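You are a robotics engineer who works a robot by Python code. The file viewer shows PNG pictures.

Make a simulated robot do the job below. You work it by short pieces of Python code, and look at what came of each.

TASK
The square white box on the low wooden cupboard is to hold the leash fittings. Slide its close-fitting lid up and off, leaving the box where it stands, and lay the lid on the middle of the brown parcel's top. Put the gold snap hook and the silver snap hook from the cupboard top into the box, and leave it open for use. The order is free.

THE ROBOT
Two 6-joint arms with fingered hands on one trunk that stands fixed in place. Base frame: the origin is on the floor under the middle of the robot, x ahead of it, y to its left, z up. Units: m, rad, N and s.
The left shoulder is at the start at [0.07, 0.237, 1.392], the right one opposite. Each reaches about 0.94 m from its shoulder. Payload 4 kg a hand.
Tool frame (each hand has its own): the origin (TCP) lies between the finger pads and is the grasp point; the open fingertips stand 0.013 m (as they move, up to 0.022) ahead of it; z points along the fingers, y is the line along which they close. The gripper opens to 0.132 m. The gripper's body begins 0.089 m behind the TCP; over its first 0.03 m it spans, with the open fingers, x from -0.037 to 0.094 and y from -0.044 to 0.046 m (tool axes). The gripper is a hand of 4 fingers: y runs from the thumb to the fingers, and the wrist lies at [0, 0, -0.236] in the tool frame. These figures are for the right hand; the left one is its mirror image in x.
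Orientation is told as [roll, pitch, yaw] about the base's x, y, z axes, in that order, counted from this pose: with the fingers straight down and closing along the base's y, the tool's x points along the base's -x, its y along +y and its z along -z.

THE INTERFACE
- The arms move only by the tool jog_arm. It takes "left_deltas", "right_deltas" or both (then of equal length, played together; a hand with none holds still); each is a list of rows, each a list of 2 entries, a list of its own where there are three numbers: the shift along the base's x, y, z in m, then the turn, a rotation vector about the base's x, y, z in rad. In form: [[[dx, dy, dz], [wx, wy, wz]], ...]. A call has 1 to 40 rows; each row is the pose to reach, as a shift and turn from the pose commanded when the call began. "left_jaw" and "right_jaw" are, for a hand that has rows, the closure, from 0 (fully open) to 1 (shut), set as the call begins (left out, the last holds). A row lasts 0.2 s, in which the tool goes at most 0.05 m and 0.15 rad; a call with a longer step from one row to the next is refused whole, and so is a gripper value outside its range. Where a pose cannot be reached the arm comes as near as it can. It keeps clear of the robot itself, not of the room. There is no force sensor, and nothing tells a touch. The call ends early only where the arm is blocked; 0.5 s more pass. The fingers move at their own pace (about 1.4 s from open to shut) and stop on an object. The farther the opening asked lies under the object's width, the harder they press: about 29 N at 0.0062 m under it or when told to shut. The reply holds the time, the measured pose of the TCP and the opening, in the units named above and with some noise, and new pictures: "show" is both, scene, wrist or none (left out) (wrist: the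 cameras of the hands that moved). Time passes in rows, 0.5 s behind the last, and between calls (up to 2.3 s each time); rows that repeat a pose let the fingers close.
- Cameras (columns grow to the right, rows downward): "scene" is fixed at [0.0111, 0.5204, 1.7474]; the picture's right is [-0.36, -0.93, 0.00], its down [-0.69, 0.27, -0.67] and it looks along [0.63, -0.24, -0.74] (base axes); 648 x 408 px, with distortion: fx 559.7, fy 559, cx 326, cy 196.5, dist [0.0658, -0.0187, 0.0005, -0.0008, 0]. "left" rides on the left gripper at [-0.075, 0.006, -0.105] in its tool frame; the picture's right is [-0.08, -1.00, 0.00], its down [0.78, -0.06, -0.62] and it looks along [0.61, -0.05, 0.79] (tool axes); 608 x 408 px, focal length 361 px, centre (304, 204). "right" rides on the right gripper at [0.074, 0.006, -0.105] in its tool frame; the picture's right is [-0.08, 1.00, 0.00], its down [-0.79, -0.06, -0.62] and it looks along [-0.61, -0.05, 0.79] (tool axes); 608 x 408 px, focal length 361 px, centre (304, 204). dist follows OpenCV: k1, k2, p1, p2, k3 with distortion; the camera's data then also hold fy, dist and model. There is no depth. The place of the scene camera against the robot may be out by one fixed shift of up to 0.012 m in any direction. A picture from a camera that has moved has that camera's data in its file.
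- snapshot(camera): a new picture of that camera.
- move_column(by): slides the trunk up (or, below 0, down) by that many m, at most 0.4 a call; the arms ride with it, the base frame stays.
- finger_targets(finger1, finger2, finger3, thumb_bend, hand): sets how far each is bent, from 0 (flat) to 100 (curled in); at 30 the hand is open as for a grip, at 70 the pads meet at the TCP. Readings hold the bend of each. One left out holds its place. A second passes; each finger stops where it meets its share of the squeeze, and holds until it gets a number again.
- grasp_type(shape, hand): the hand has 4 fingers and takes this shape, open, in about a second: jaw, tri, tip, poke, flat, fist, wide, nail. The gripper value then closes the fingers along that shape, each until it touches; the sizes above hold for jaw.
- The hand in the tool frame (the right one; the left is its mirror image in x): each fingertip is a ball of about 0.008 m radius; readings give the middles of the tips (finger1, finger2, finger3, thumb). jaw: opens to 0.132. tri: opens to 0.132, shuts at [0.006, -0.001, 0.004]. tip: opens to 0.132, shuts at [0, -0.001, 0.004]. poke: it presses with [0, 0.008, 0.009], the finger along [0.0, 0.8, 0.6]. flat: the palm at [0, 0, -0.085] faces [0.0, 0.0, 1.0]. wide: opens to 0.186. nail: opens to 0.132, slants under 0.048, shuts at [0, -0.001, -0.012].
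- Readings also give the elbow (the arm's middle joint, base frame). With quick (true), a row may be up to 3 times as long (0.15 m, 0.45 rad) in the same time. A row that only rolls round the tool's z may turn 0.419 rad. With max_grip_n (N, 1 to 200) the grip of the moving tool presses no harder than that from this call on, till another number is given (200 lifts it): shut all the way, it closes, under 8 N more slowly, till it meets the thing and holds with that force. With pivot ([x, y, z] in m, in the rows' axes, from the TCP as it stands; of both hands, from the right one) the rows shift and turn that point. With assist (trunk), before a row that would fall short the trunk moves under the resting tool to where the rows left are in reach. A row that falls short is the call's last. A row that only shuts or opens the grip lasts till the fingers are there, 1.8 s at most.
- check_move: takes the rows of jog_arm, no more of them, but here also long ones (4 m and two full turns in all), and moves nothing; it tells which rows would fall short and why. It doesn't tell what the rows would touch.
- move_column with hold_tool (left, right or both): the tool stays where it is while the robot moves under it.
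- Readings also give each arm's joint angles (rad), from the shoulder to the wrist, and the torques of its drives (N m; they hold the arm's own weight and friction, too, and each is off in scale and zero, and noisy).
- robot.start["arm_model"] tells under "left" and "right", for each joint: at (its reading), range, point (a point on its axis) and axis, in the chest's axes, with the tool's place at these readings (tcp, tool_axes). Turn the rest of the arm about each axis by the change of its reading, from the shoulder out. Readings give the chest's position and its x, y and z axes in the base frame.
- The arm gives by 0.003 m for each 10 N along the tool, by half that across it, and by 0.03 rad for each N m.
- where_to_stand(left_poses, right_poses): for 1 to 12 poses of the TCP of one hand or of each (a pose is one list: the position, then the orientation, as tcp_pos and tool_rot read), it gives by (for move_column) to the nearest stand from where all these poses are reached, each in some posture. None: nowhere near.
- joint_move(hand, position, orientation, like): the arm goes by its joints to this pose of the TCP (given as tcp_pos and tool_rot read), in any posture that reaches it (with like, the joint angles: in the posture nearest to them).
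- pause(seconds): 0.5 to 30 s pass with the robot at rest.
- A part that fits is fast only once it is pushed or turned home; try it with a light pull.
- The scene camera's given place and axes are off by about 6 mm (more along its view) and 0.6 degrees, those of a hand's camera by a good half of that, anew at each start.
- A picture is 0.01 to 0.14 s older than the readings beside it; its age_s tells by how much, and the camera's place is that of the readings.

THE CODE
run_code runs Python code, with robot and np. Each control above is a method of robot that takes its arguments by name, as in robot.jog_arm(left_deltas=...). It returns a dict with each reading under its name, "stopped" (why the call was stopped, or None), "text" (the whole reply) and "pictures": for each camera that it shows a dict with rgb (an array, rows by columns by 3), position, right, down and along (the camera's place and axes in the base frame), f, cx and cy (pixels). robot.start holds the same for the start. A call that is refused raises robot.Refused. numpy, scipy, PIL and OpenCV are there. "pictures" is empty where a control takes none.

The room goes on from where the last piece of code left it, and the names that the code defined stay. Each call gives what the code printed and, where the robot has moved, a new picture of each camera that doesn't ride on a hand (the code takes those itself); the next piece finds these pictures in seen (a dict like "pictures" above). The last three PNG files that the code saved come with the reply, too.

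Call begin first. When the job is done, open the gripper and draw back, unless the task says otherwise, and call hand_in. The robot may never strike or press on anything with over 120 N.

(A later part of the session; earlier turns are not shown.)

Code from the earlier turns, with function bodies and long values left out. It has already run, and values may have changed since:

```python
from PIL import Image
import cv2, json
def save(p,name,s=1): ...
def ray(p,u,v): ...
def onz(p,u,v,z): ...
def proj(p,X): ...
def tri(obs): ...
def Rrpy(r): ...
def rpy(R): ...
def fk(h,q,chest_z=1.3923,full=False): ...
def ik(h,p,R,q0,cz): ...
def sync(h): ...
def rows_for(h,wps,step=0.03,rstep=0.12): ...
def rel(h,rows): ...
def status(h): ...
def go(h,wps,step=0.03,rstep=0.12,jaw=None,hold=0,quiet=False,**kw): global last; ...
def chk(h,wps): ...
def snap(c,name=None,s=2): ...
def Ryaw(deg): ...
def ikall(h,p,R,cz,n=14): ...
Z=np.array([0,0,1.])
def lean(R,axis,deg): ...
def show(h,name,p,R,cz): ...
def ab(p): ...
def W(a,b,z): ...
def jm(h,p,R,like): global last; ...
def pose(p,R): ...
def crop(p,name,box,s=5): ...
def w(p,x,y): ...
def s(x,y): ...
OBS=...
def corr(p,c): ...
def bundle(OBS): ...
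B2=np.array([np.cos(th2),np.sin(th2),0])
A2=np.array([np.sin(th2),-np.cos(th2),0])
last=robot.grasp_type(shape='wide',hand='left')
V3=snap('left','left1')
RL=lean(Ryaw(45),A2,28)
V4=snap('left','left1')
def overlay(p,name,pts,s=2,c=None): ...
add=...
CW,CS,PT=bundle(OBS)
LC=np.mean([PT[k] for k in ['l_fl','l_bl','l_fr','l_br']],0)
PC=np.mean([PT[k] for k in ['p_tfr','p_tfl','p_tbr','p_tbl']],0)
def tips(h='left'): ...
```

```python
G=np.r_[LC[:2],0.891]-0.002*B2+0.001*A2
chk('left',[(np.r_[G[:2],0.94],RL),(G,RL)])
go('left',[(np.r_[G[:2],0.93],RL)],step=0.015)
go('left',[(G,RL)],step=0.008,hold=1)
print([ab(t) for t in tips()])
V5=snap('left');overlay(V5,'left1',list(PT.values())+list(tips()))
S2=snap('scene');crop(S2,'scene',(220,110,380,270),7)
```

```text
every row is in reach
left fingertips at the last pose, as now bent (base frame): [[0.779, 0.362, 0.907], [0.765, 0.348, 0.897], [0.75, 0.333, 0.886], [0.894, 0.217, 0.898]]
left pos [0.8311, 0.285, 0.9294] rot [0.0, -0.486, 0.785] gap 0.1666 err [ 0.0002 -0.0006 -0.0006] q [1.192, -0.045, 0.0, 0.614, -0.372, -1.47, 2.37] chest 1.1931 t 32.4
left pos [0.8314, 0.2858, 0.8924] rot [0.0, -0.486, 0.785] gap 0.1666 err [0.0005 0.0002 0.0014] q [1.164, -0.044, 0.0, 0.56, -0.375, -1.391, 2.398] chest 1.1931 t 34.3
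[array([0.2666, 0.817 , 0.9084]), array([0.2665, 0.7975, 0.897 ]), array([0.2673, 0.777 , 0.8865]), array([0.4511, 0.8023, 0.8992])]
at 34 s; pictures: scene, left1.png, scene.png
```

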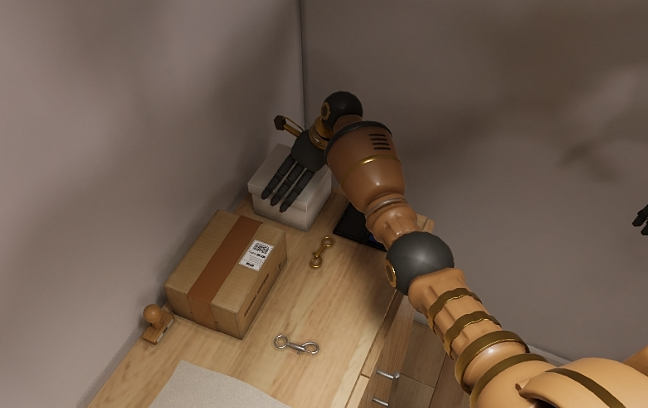

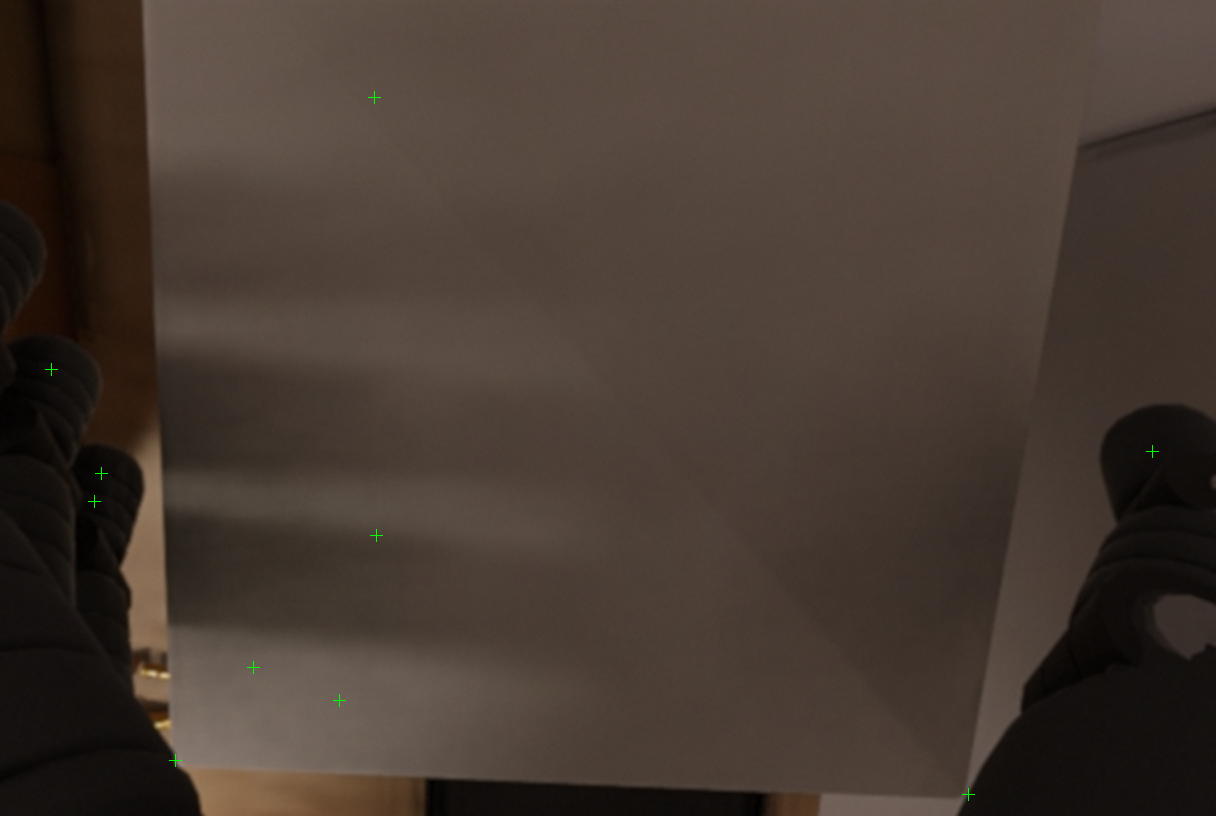

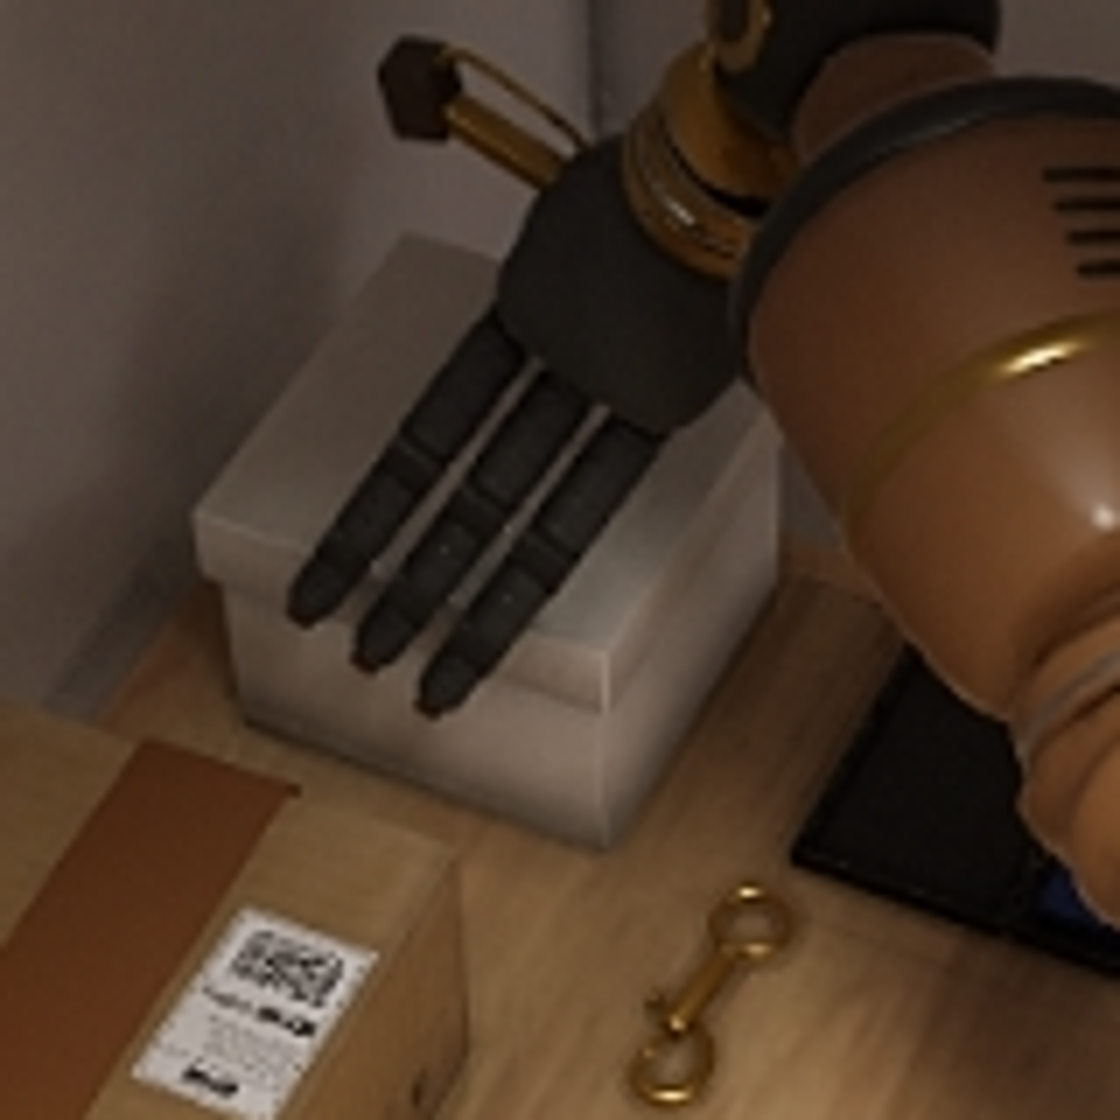

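```python
G=G+np.array([0,0,-0.002])-0.001*A2
go('left',[(G,RL)],jaw=0.18,hold=3)
print(last['left_fingertips'],last['left_bend'],last['left_joint torques'])
go('left',[(G,RL)],jaw=1.0,hold=6,max_grip_n=12)
print(last['left_fingertips'],last['left_bend'],last['left_joint torques'])
print([ab(t) for t in tips()])
V5=snap('left');overlay(V5,'left1',list(PT.values())+list(tips()))
S3=snap('scene');crop(S3,'scene',(220,110,380,270),7)
```

```text
left pos [0.8294, 0.2855, 0.8896] rot [0.002, -0.486, 0.785] gap 0.1568 err [-0.0007 -0.0008  0.0006] q [1.159, -0.044, 0.0, 0.564, -0.375, -1.389, 2.398] chest 1.1931 t 35.6
[[-0.023, 0.0836, -0.0009], [-0.0004, 0.0842, -0.0011], [0.0221, 0.0837, -0.0011], [-0.0005, -0.086, -0.0034]] [20.0, 20.0, 21.0, 11.0] [26.74, -1.21, -0.78, 8.65, -0.33, 0.42, -0.12]
left pos [0.8306, 0.2864, 0.8896] rot [-0.001, -0.486, 0.785] gap 0.1432 err [0.0005 0.0001 0.0006] q [1.157, -0.044, 0.0, 0.567, -0.372, -1.391, 2.398] chest 1.1931 t 37.5
[[-0.0223, 0.0766, 0.0046], [0.0, 0.0779, 0.0036], [0.0226, 0.0815, 0.0006], [0.0003, -0.0794, 0.0003]] [28.0, 26.0, 23.0, 24.0] [24.45, -0.69, -0.78, 7.62, -0.28, 0.09, -0.17]
[array([0.2797, 0.822 , 0.8959]), array([0.2791, 0.8018, 0.8863]), array([0.2762, 0.7803, 0.8784]), array([0.4364, 0.8054, 0.8893])]
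at 38 s; pictures: scene, left1.png, scene.png
```

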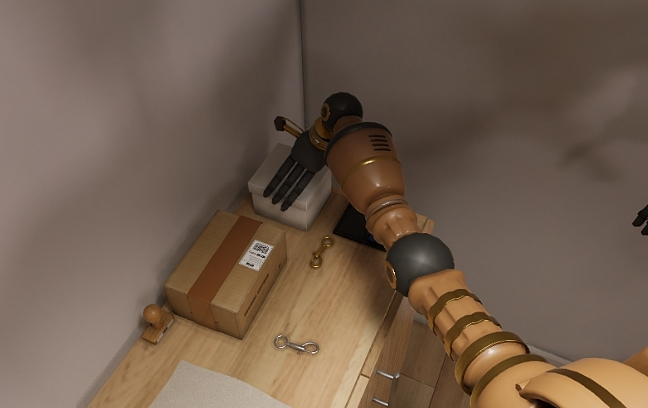

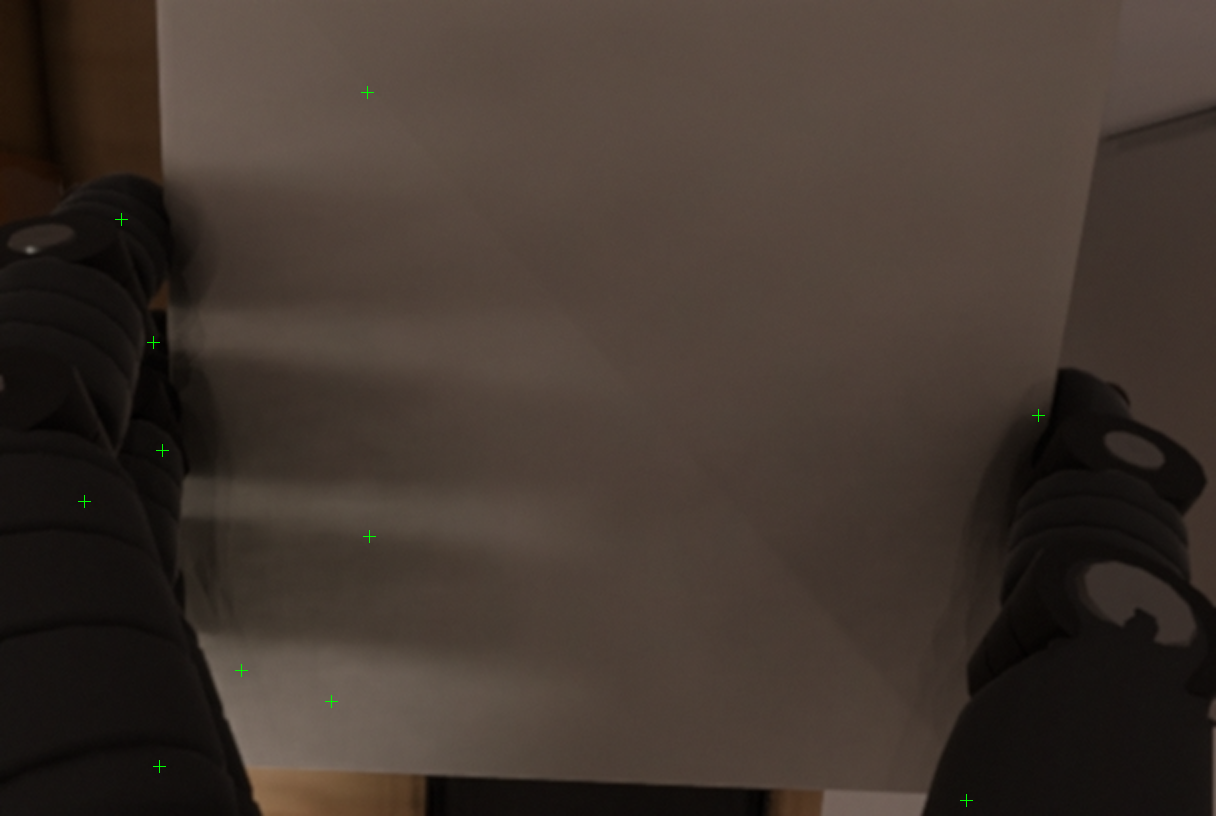

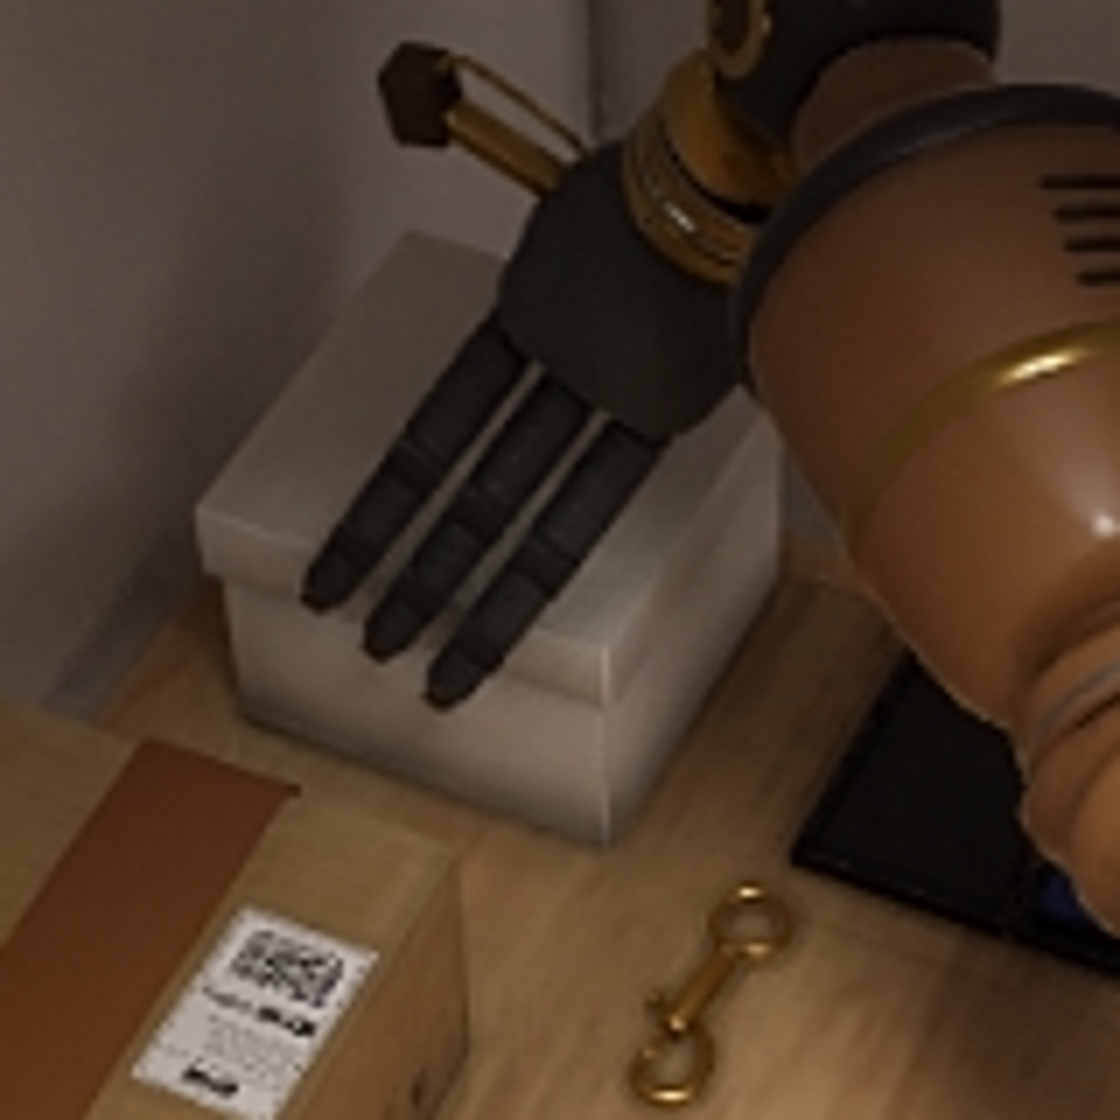

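```python
go('left',[(G+0.010*Z,RL)],step=0.002,hold=2)
print(last['left_fingertips'],last['left_bend'],last['left_joint torques'])
V6=snap('left','left1')
S4=snap('scene');crop(S4,'scene',(220,110,380,270),7)
```

```text
left pos [0.8304, 0.2867, 0.8995] rot [0.001, -0.487, 0.784] gap 0.1427 err [0.0003 0.0004 0.0005] q [1.162, -0.044, 0.0, 0.586, -0.374, -1.414, 2.388] chest 1.1931 t 39.0
[[-0.0223, 0.0766, 0.0046], [0.0, 0.0779, 0.0036], [0.0227, 0.0807, 0.001], [0.0003, -0.0794, 0.0003]] [28.0, 26.0, 23.0, 24.0] [26.36, -1.39, -0.86, 8.43, -0.42, 0.44, -0.12]
at 39 s; pictures: scene, left1.png, scene.png
```

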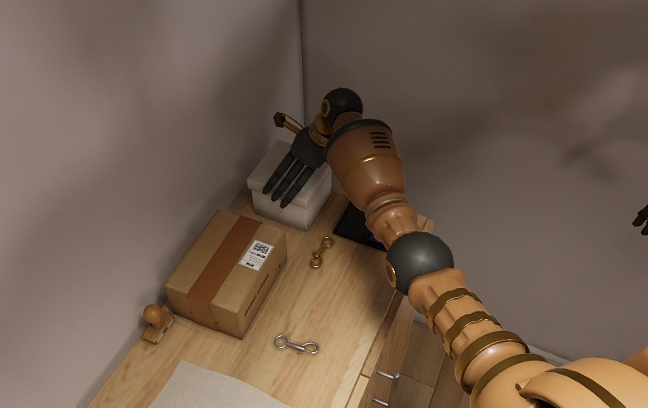

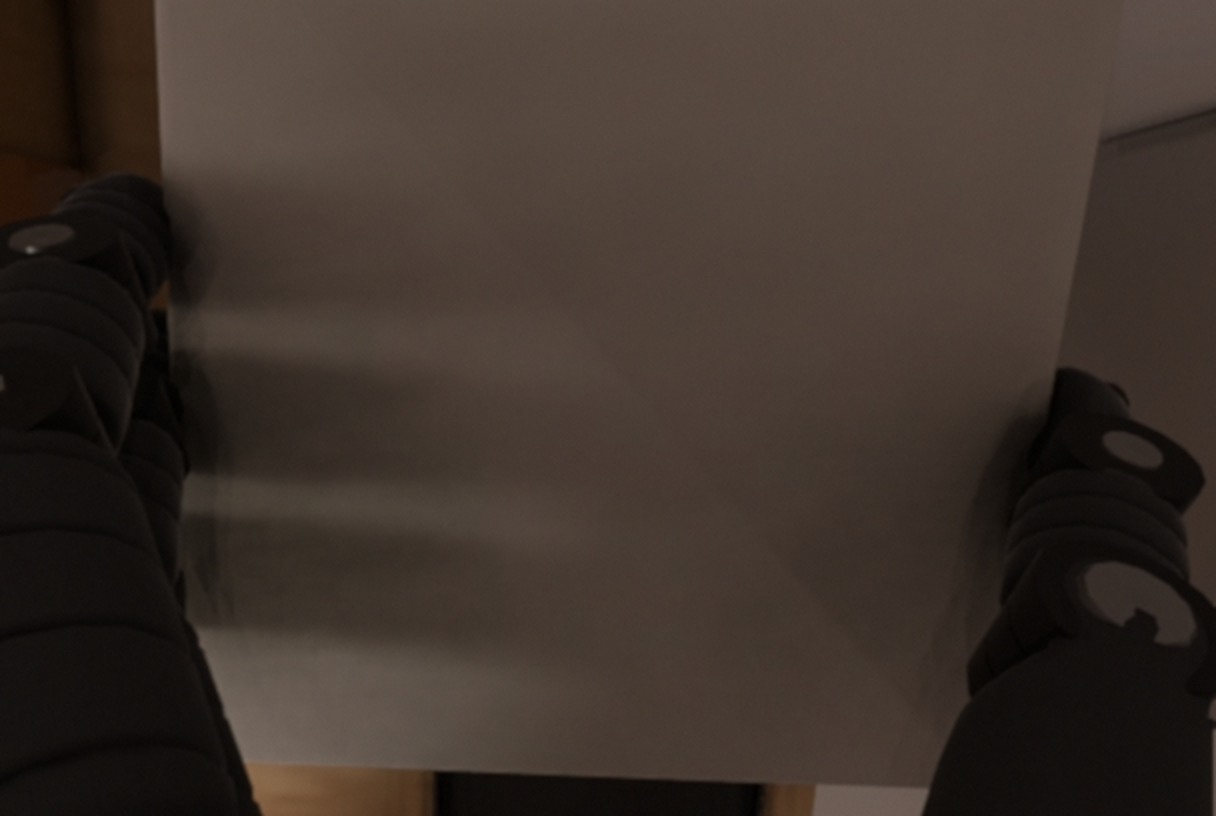

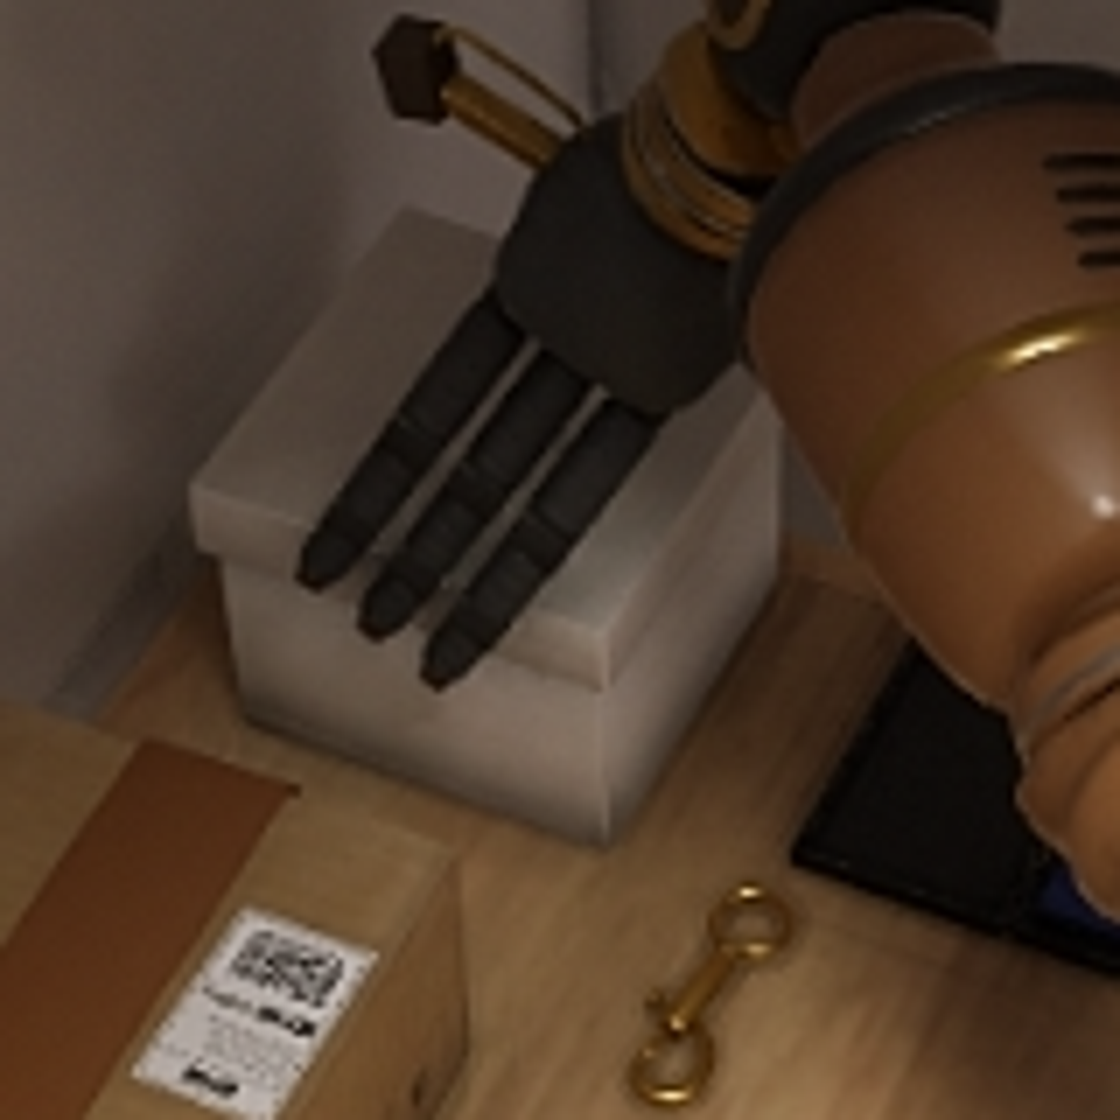

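```python
go('left',[(G+0.020*Z,RL)],step=0.002,hold=2)
S5=snap('scene');crop(S5,'scene1',(220,110,380,270),6)
go('left',[(G+0.032*Z,RL)],step=0.002,hold=2)
print(last['left_fingertips'],last['left_bend'],last['left_joint torques'])
S6=snap('scene');crop(S6,'scene2',(220,110,380,270),6)
```

```text
left pos [0.8305, 0.2875, 0.9092] rot [0.001, -0.487, 0.784] gap 0.1427 err [0.0004 0.0012 0.0002] q [1.168, -0.044, 0.0, 0.602, -0.372, -1.435, 2.381] chest 1.1931 t 40.5
left pos [0.8319, 0.2858, 0.9207] rot [0.001, -0.487, 0.784] gap 0.1435 err [ 0.0018 -0.0005 -0.0003] q [1.178, -0.044, 0.0, 0.618, -0.37, -1.457, 2.372] chest 1.1931 t 42.2
[[-0.0234, 0.0751, 0.0038], [-0.0004, 0.0766, 0.0039], [0.0227, 0.0807, 0.001], [0.0003, -0.0794, 0.0003]] [29.0, 27.0, 23.0, 27.0] [27.08, -0.91, -0.85, 8.46, -0.39, 0.38, -0.12]
at 42 s; pictures: scene, scene1.png, scene2.png
```

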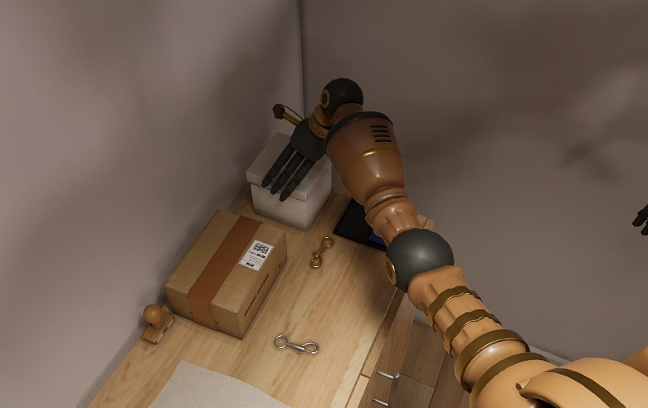

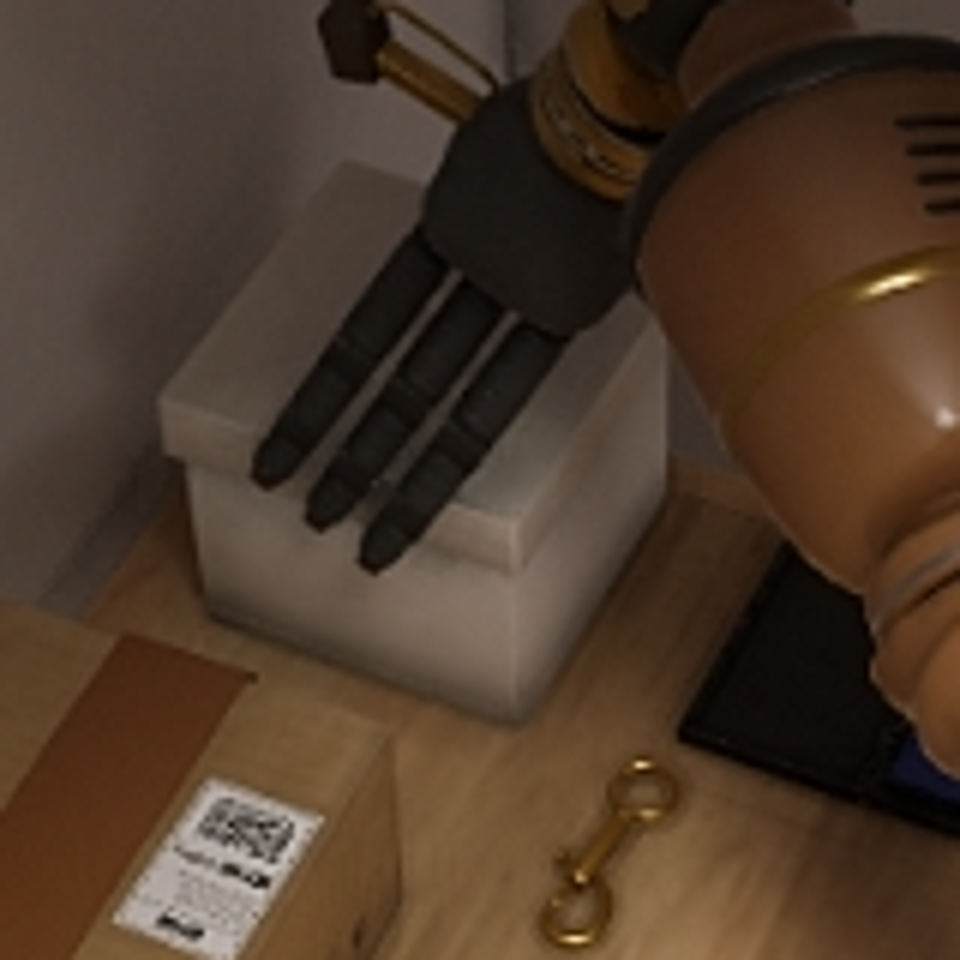

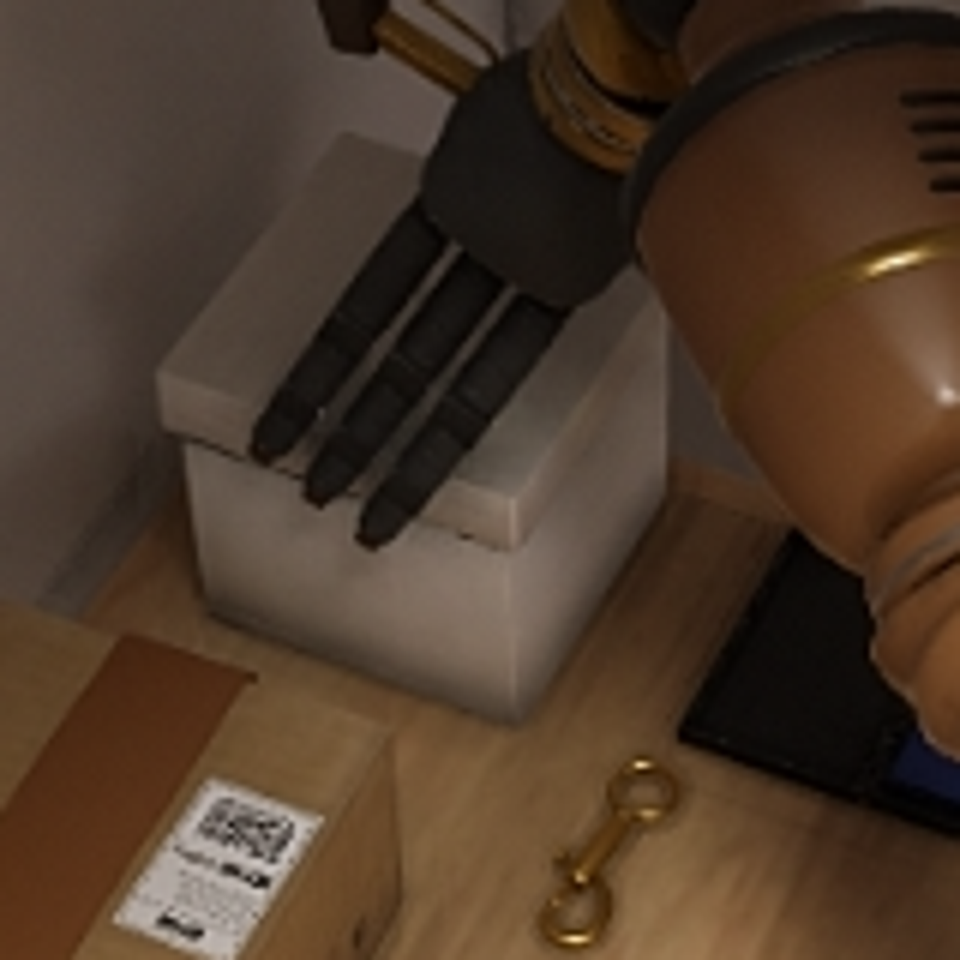

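```python
go('left',[(G+0.060*Z,RL)],step=0.005,hold=1)
V7=snap('left','left1')
RP=lean(RL,Z,2.0)
GP=np.r_[PC[:2],G[2]+0.060]-0.002*B2
chk('left',[(GP,RP),(GP-0.04*Z,RP)])
print(last['left_fingertips'],last['left_bend'])
S7=snap('scene');crop(S7,'scene2',(220,110,380,270),6)
```

```text
left pos [0.8309, 0.2864, 0.9498] rot [0.003, -0.487, 0.784] gap 0.1435 err [0.0008 0.0001 0.0008] q [1.208, -0.045, 0.0, 0.642, -0.368, -1.508, 2.353] chest 1.1931 t 43.8
every row is in reach
left fingertips at the last pose, as now bent (base frame): [[0.62, 0.537, 0.917], [0.605, 0.524, 0.906], [0.587, 0.51, 0.898], [0.719, 0.416, 0.908]]
[[-0.0234, 0.0751, 0.0038], [-0.0004, 0.0766, 0.0039], [0.0227, 0.0807, 0.001], [0.0003, -0.0794, 0.0003]] [29.0, 27.0, 23.0, 27.0]
at 44 s; pictures: scene, left1.png, scene2.png
```

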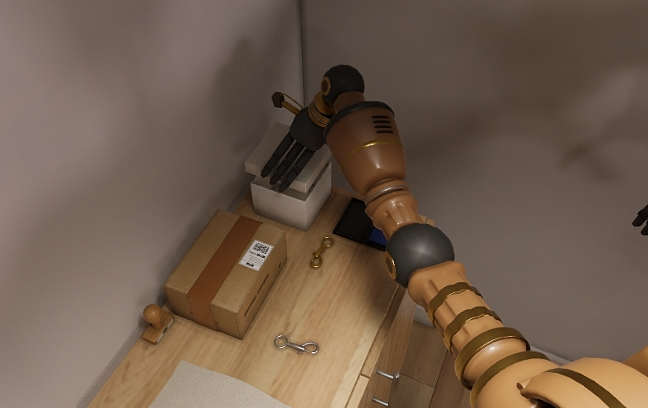

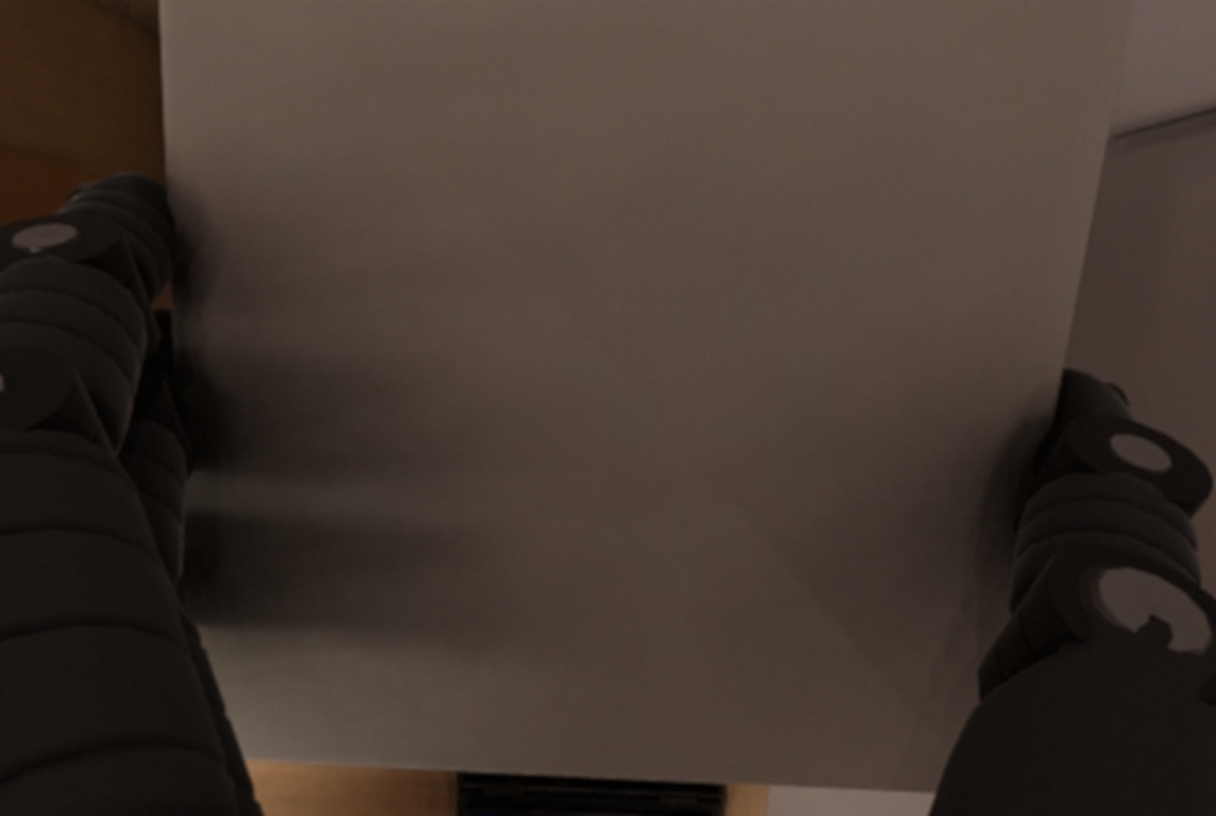

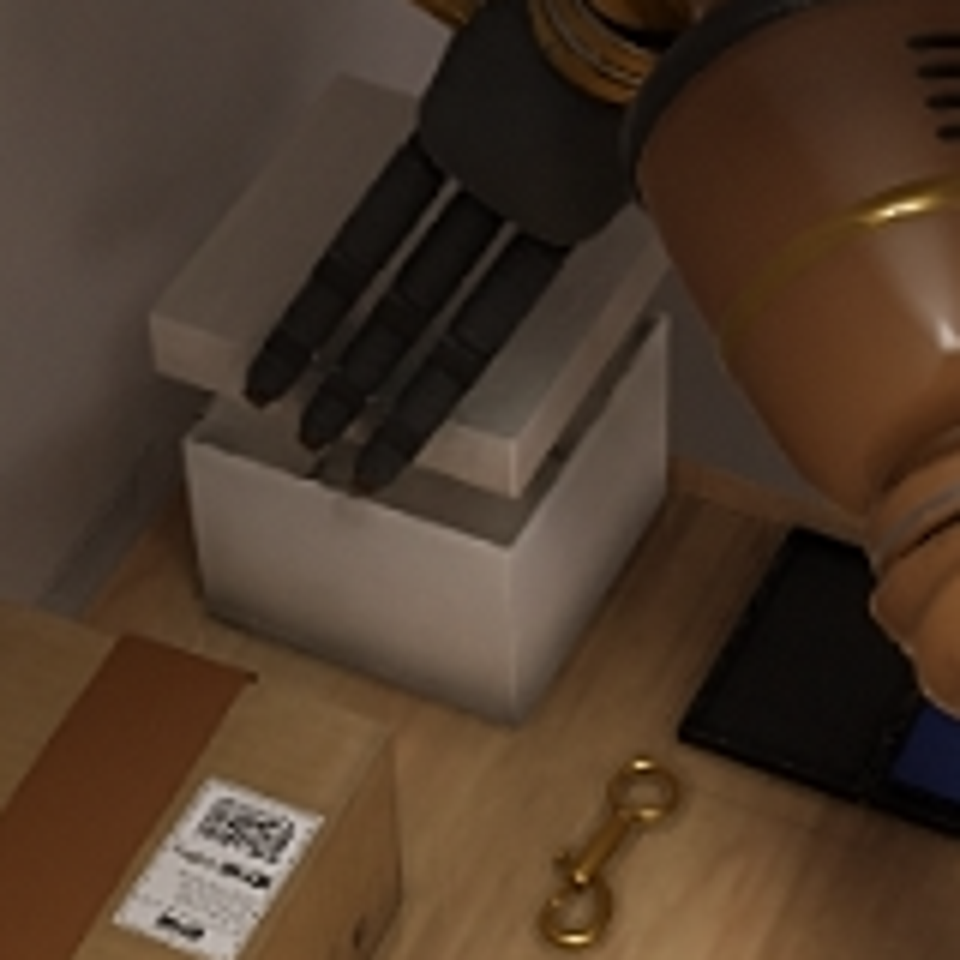

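```python
go('left',[(GP,RP)],step=0.015,hold=1)
print(last['left_fingertips'],last['left_bend'],last['left_elbow'],last['left_joint torques'])
V8=snap('left');overlay(V8,'left1',list(PT.values()))
S8=snap('scene');crop(S8,'scene2',(140,130,360,350),5)
```

```text
left pos [0.6595, 0.4698, 0.9498] rot [0.004, -0.488, 0.816] gap 0.142 err [ 0.0002 -0.0002  0.0008] q [0.695, 0.403, 0.0, 1.581, 0.033, -1.908, 2.201] chest 1.1931 t 47.5
[[-0.0234, 0.0751, 0.0038], [-0.0004, 0.0766, 0.0039], [0.0227, 0.0807, 0.001], [0.0003, -0.0794, 0.0003]] [29.0, 27.0, 24.0, 27.0] [0.305, 0.3774, 0.9612] [19.81, 5.24, -0.74, 6.66, -0.3, 0.32, -0.13]
at 48 s; pictures: scene, left1.png, scene2.png
```

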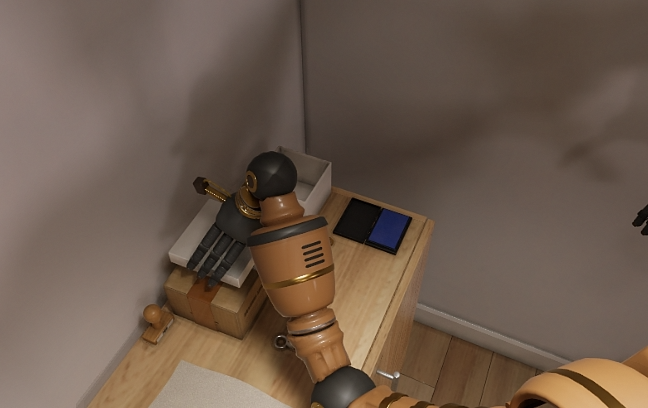

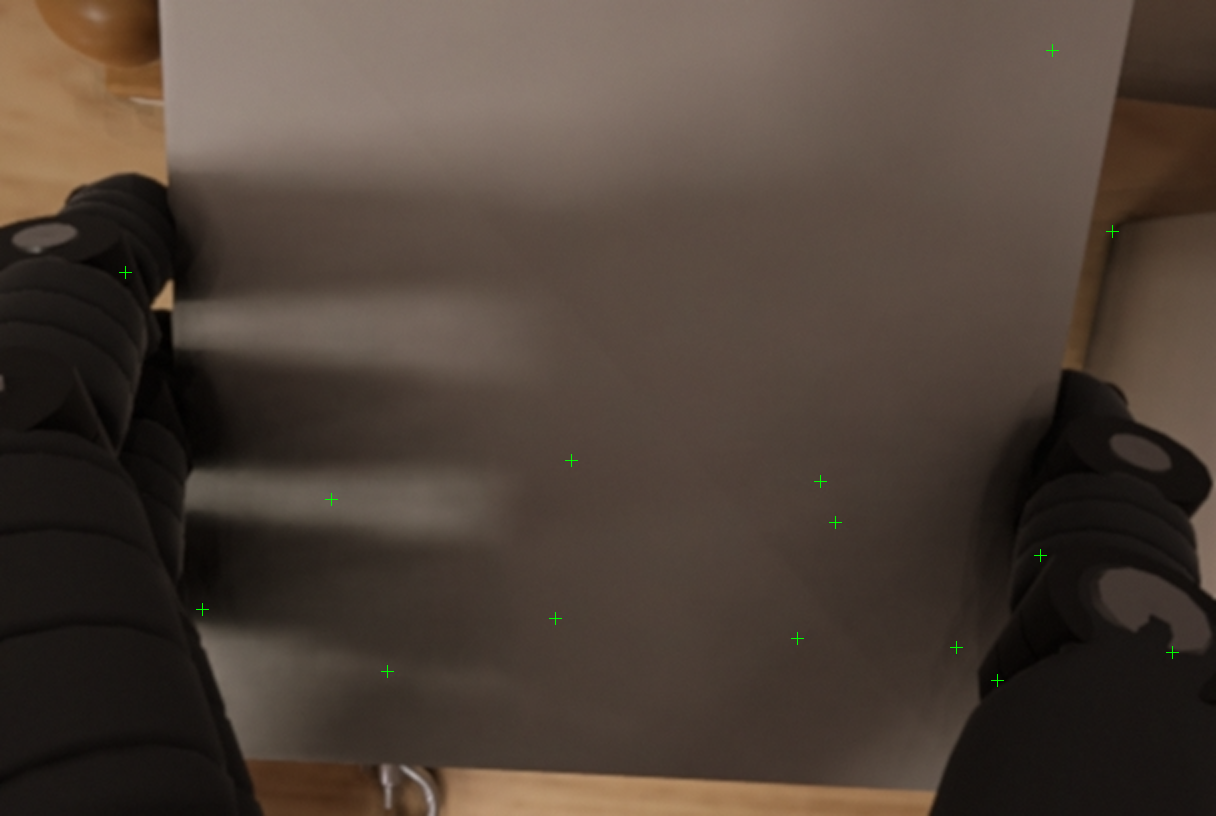

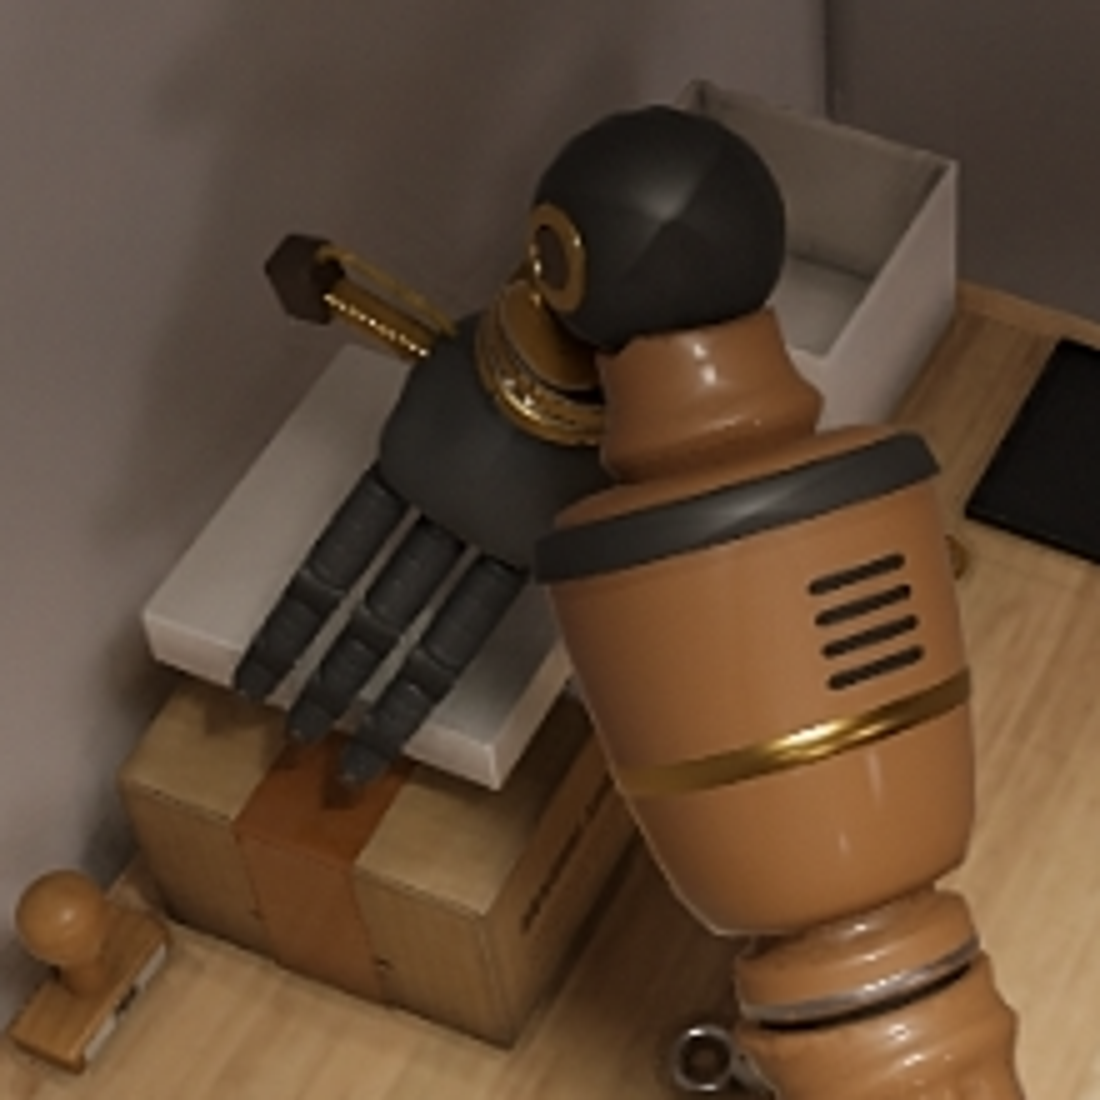

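```python
Sc=corr(S8,CS)
c=[onz(Sc,140+x/5,130+y/5,0.9628) for x,y in [(143,614),(495,745),(349,343)]]
print([ab(x) for x in c],'centre',ab((c[1]+c[2])/2),'parcel',ab(PC))
c=[onz(Sc,140+x/5,130+y/5,0.900) for x,y in [(120,778),(486,914)]];print([ab(x) for x in c])
go('left',[(GP-0.023*Z,RP)],step=0.004,hold=1)
print([ab(t) for t in tips()],last['left_joint torques'])
last=robot.finger_targets(finger3=5,hand='left')
print(last['left_fingertips'],last['left_bend'],last['left_finger_gap'])
V8=snap('left','left1')
S8=snap('scene');crop(S8,'scene2',(140,130,360,350),5)
```

```text
[array([0.0325, 0.8678, 0.9628]), array([0.0401, 0.7287, 0.9628]), array([0.1711, 0.877 , 0.9628])] centre [0.1056 0.8029 0.9628] parcel [0.1059 0.8047 0.8984]
[array([0.0022, 0.8702, 0.9   ]), array([0.0127, 0.7228, 0.9   ])]
left pos [0.6601, 0.4697, 0.9263] rot [0.006, -0.484, 0.814] gap 0.1419 err [ 0.0008 -0.0003  0.0003] q [0.656, 0.4, 0.0, 1.571, 0.033, -1.862, 2.215] chest 1.1931 t 49.1
[array([0.0303, 0.8206, 0.9342]), array([0.0291, 0.8   , 0.9239]), array([0.0255, 0.7773, 0.9155]), array([0.1859, 0.8082, 0.9255])] [18.69, 5.45, -0.85, 7.02, -0.37, 0.52, -0.1]
[[-0.0231, 0.0766, 0.0045], [-0.0005, 0.0784, 0.0029], [0.0235, 0.0966, -0.01], [0.0001, -0.0789, 0.0019]] [28.0, 27.0, 7.0, 31.0] 0.142
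at 50 s; pictures: scene, left1.png, scene2.png
```

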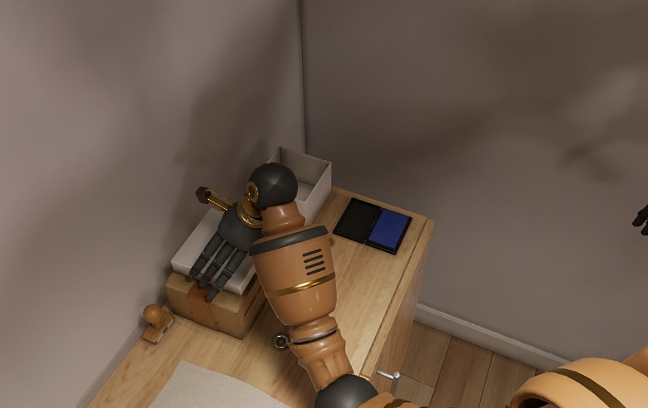

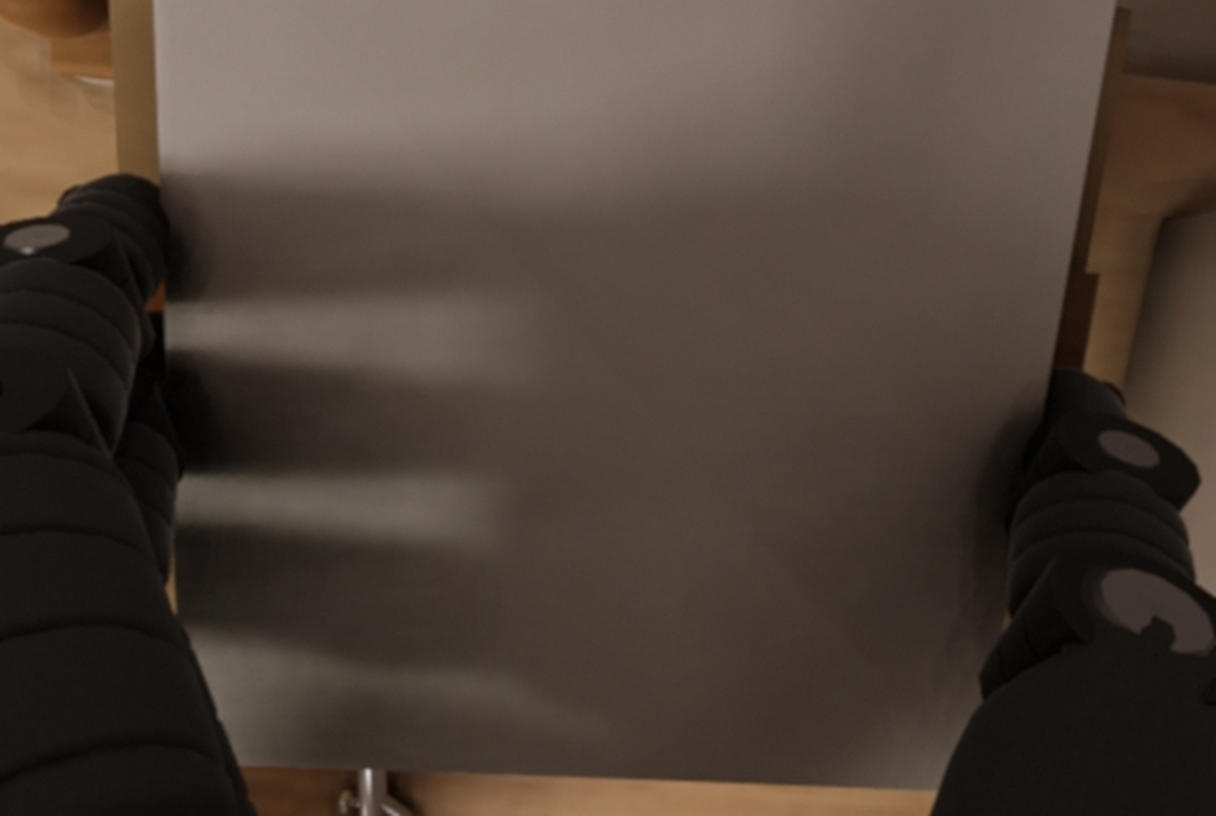

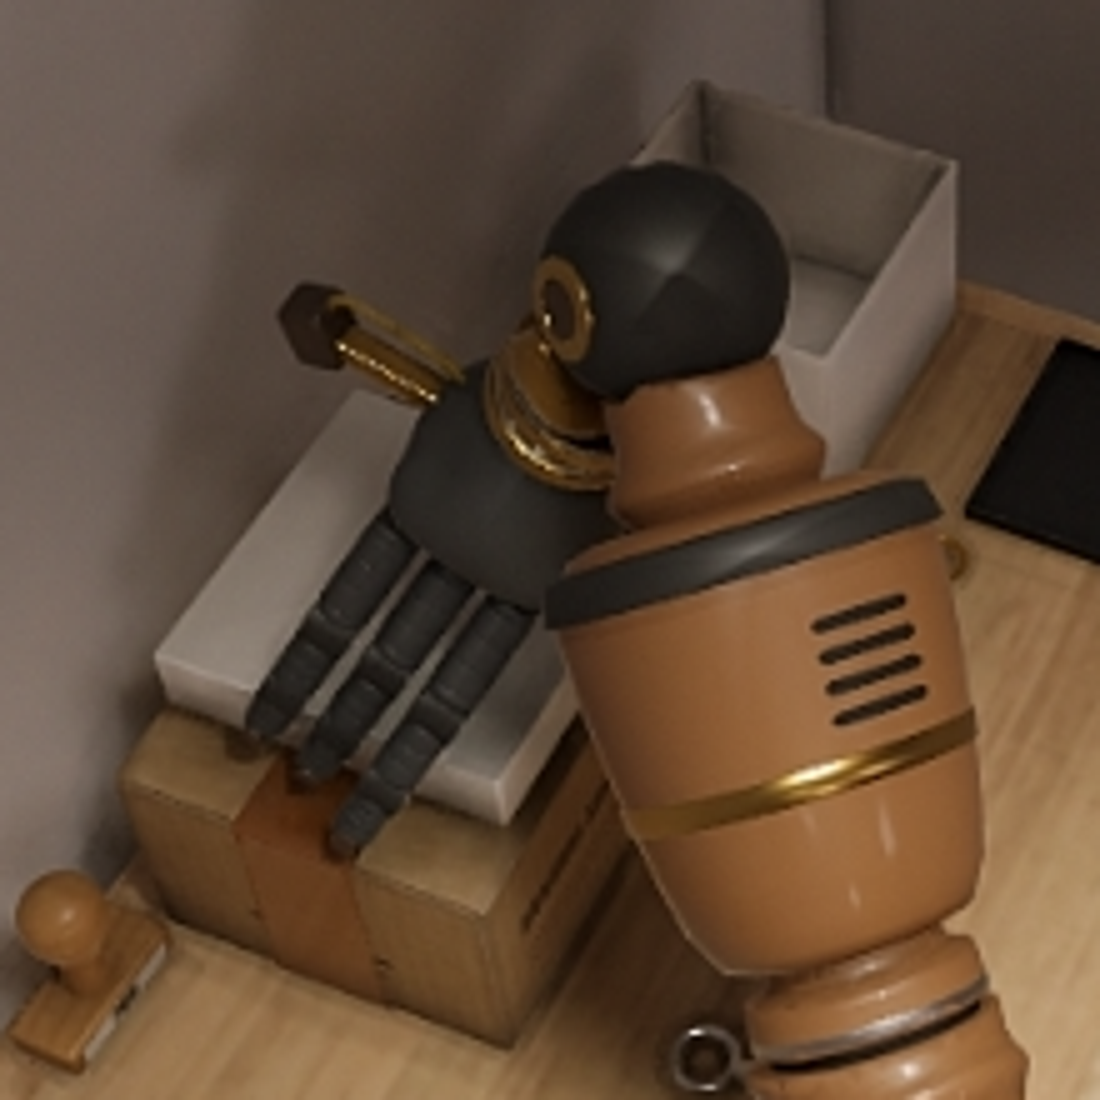

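```python
base=GP+0.001*B2+0.001*A2
for d in [0.028,0.031,0.033,0.035]:
    go('left',[(base-d*Z,RP)],step=0.002,hold=0,quiet=True)
    v=snap('left')
    g=cv2.GaussianBlur(v['rgb'].astype(float),(0,0),1)
    col=(g[360:405,260:380,0]-g[360:405,260:380,2]).mean(1);dd=np.diff(col);k=np.argmax(dd);e=360+k+0.5*(dd[k-1]-dd[k+1])/(dd[k-1]-2*dd[k]+dd[k+1])
    print(d,last['left_tcp_pos'],last['left_joint torques'],last['left_finger_gap'],'edge row',round(e,2))
S8=snap('scene');crop(S8,'scene2',(140,130,360,350),5)
```

```text
0.028 [0.6629, 0.47, 0.9208] [19.09, 5.56, -0.88, 7.5, -0.42, 0.32, -0.12] 0.1419 edge row 388.99
0.031 [0.6606, 0.4692, 0.9199] [18.41, 6.65, -0.85, 7.43, -0.25, 0.29, -0.12] 0.142 edge row 389.39
0.033 [0.6605, 0.4699, 0.9178] [16.94, 5.59, -0.97, 6.53, 0.01, 0.18, -0.21] 0.1421 edge row 390.28
0.035 [0.6605, 0.4699, 0.9173] [15.84, 5.31, -0.8, 5.16, 0.17, 0.03, -0.21] 0.1421 edge row 390.89
at 53 s; pictures: scene, scene2.png
```

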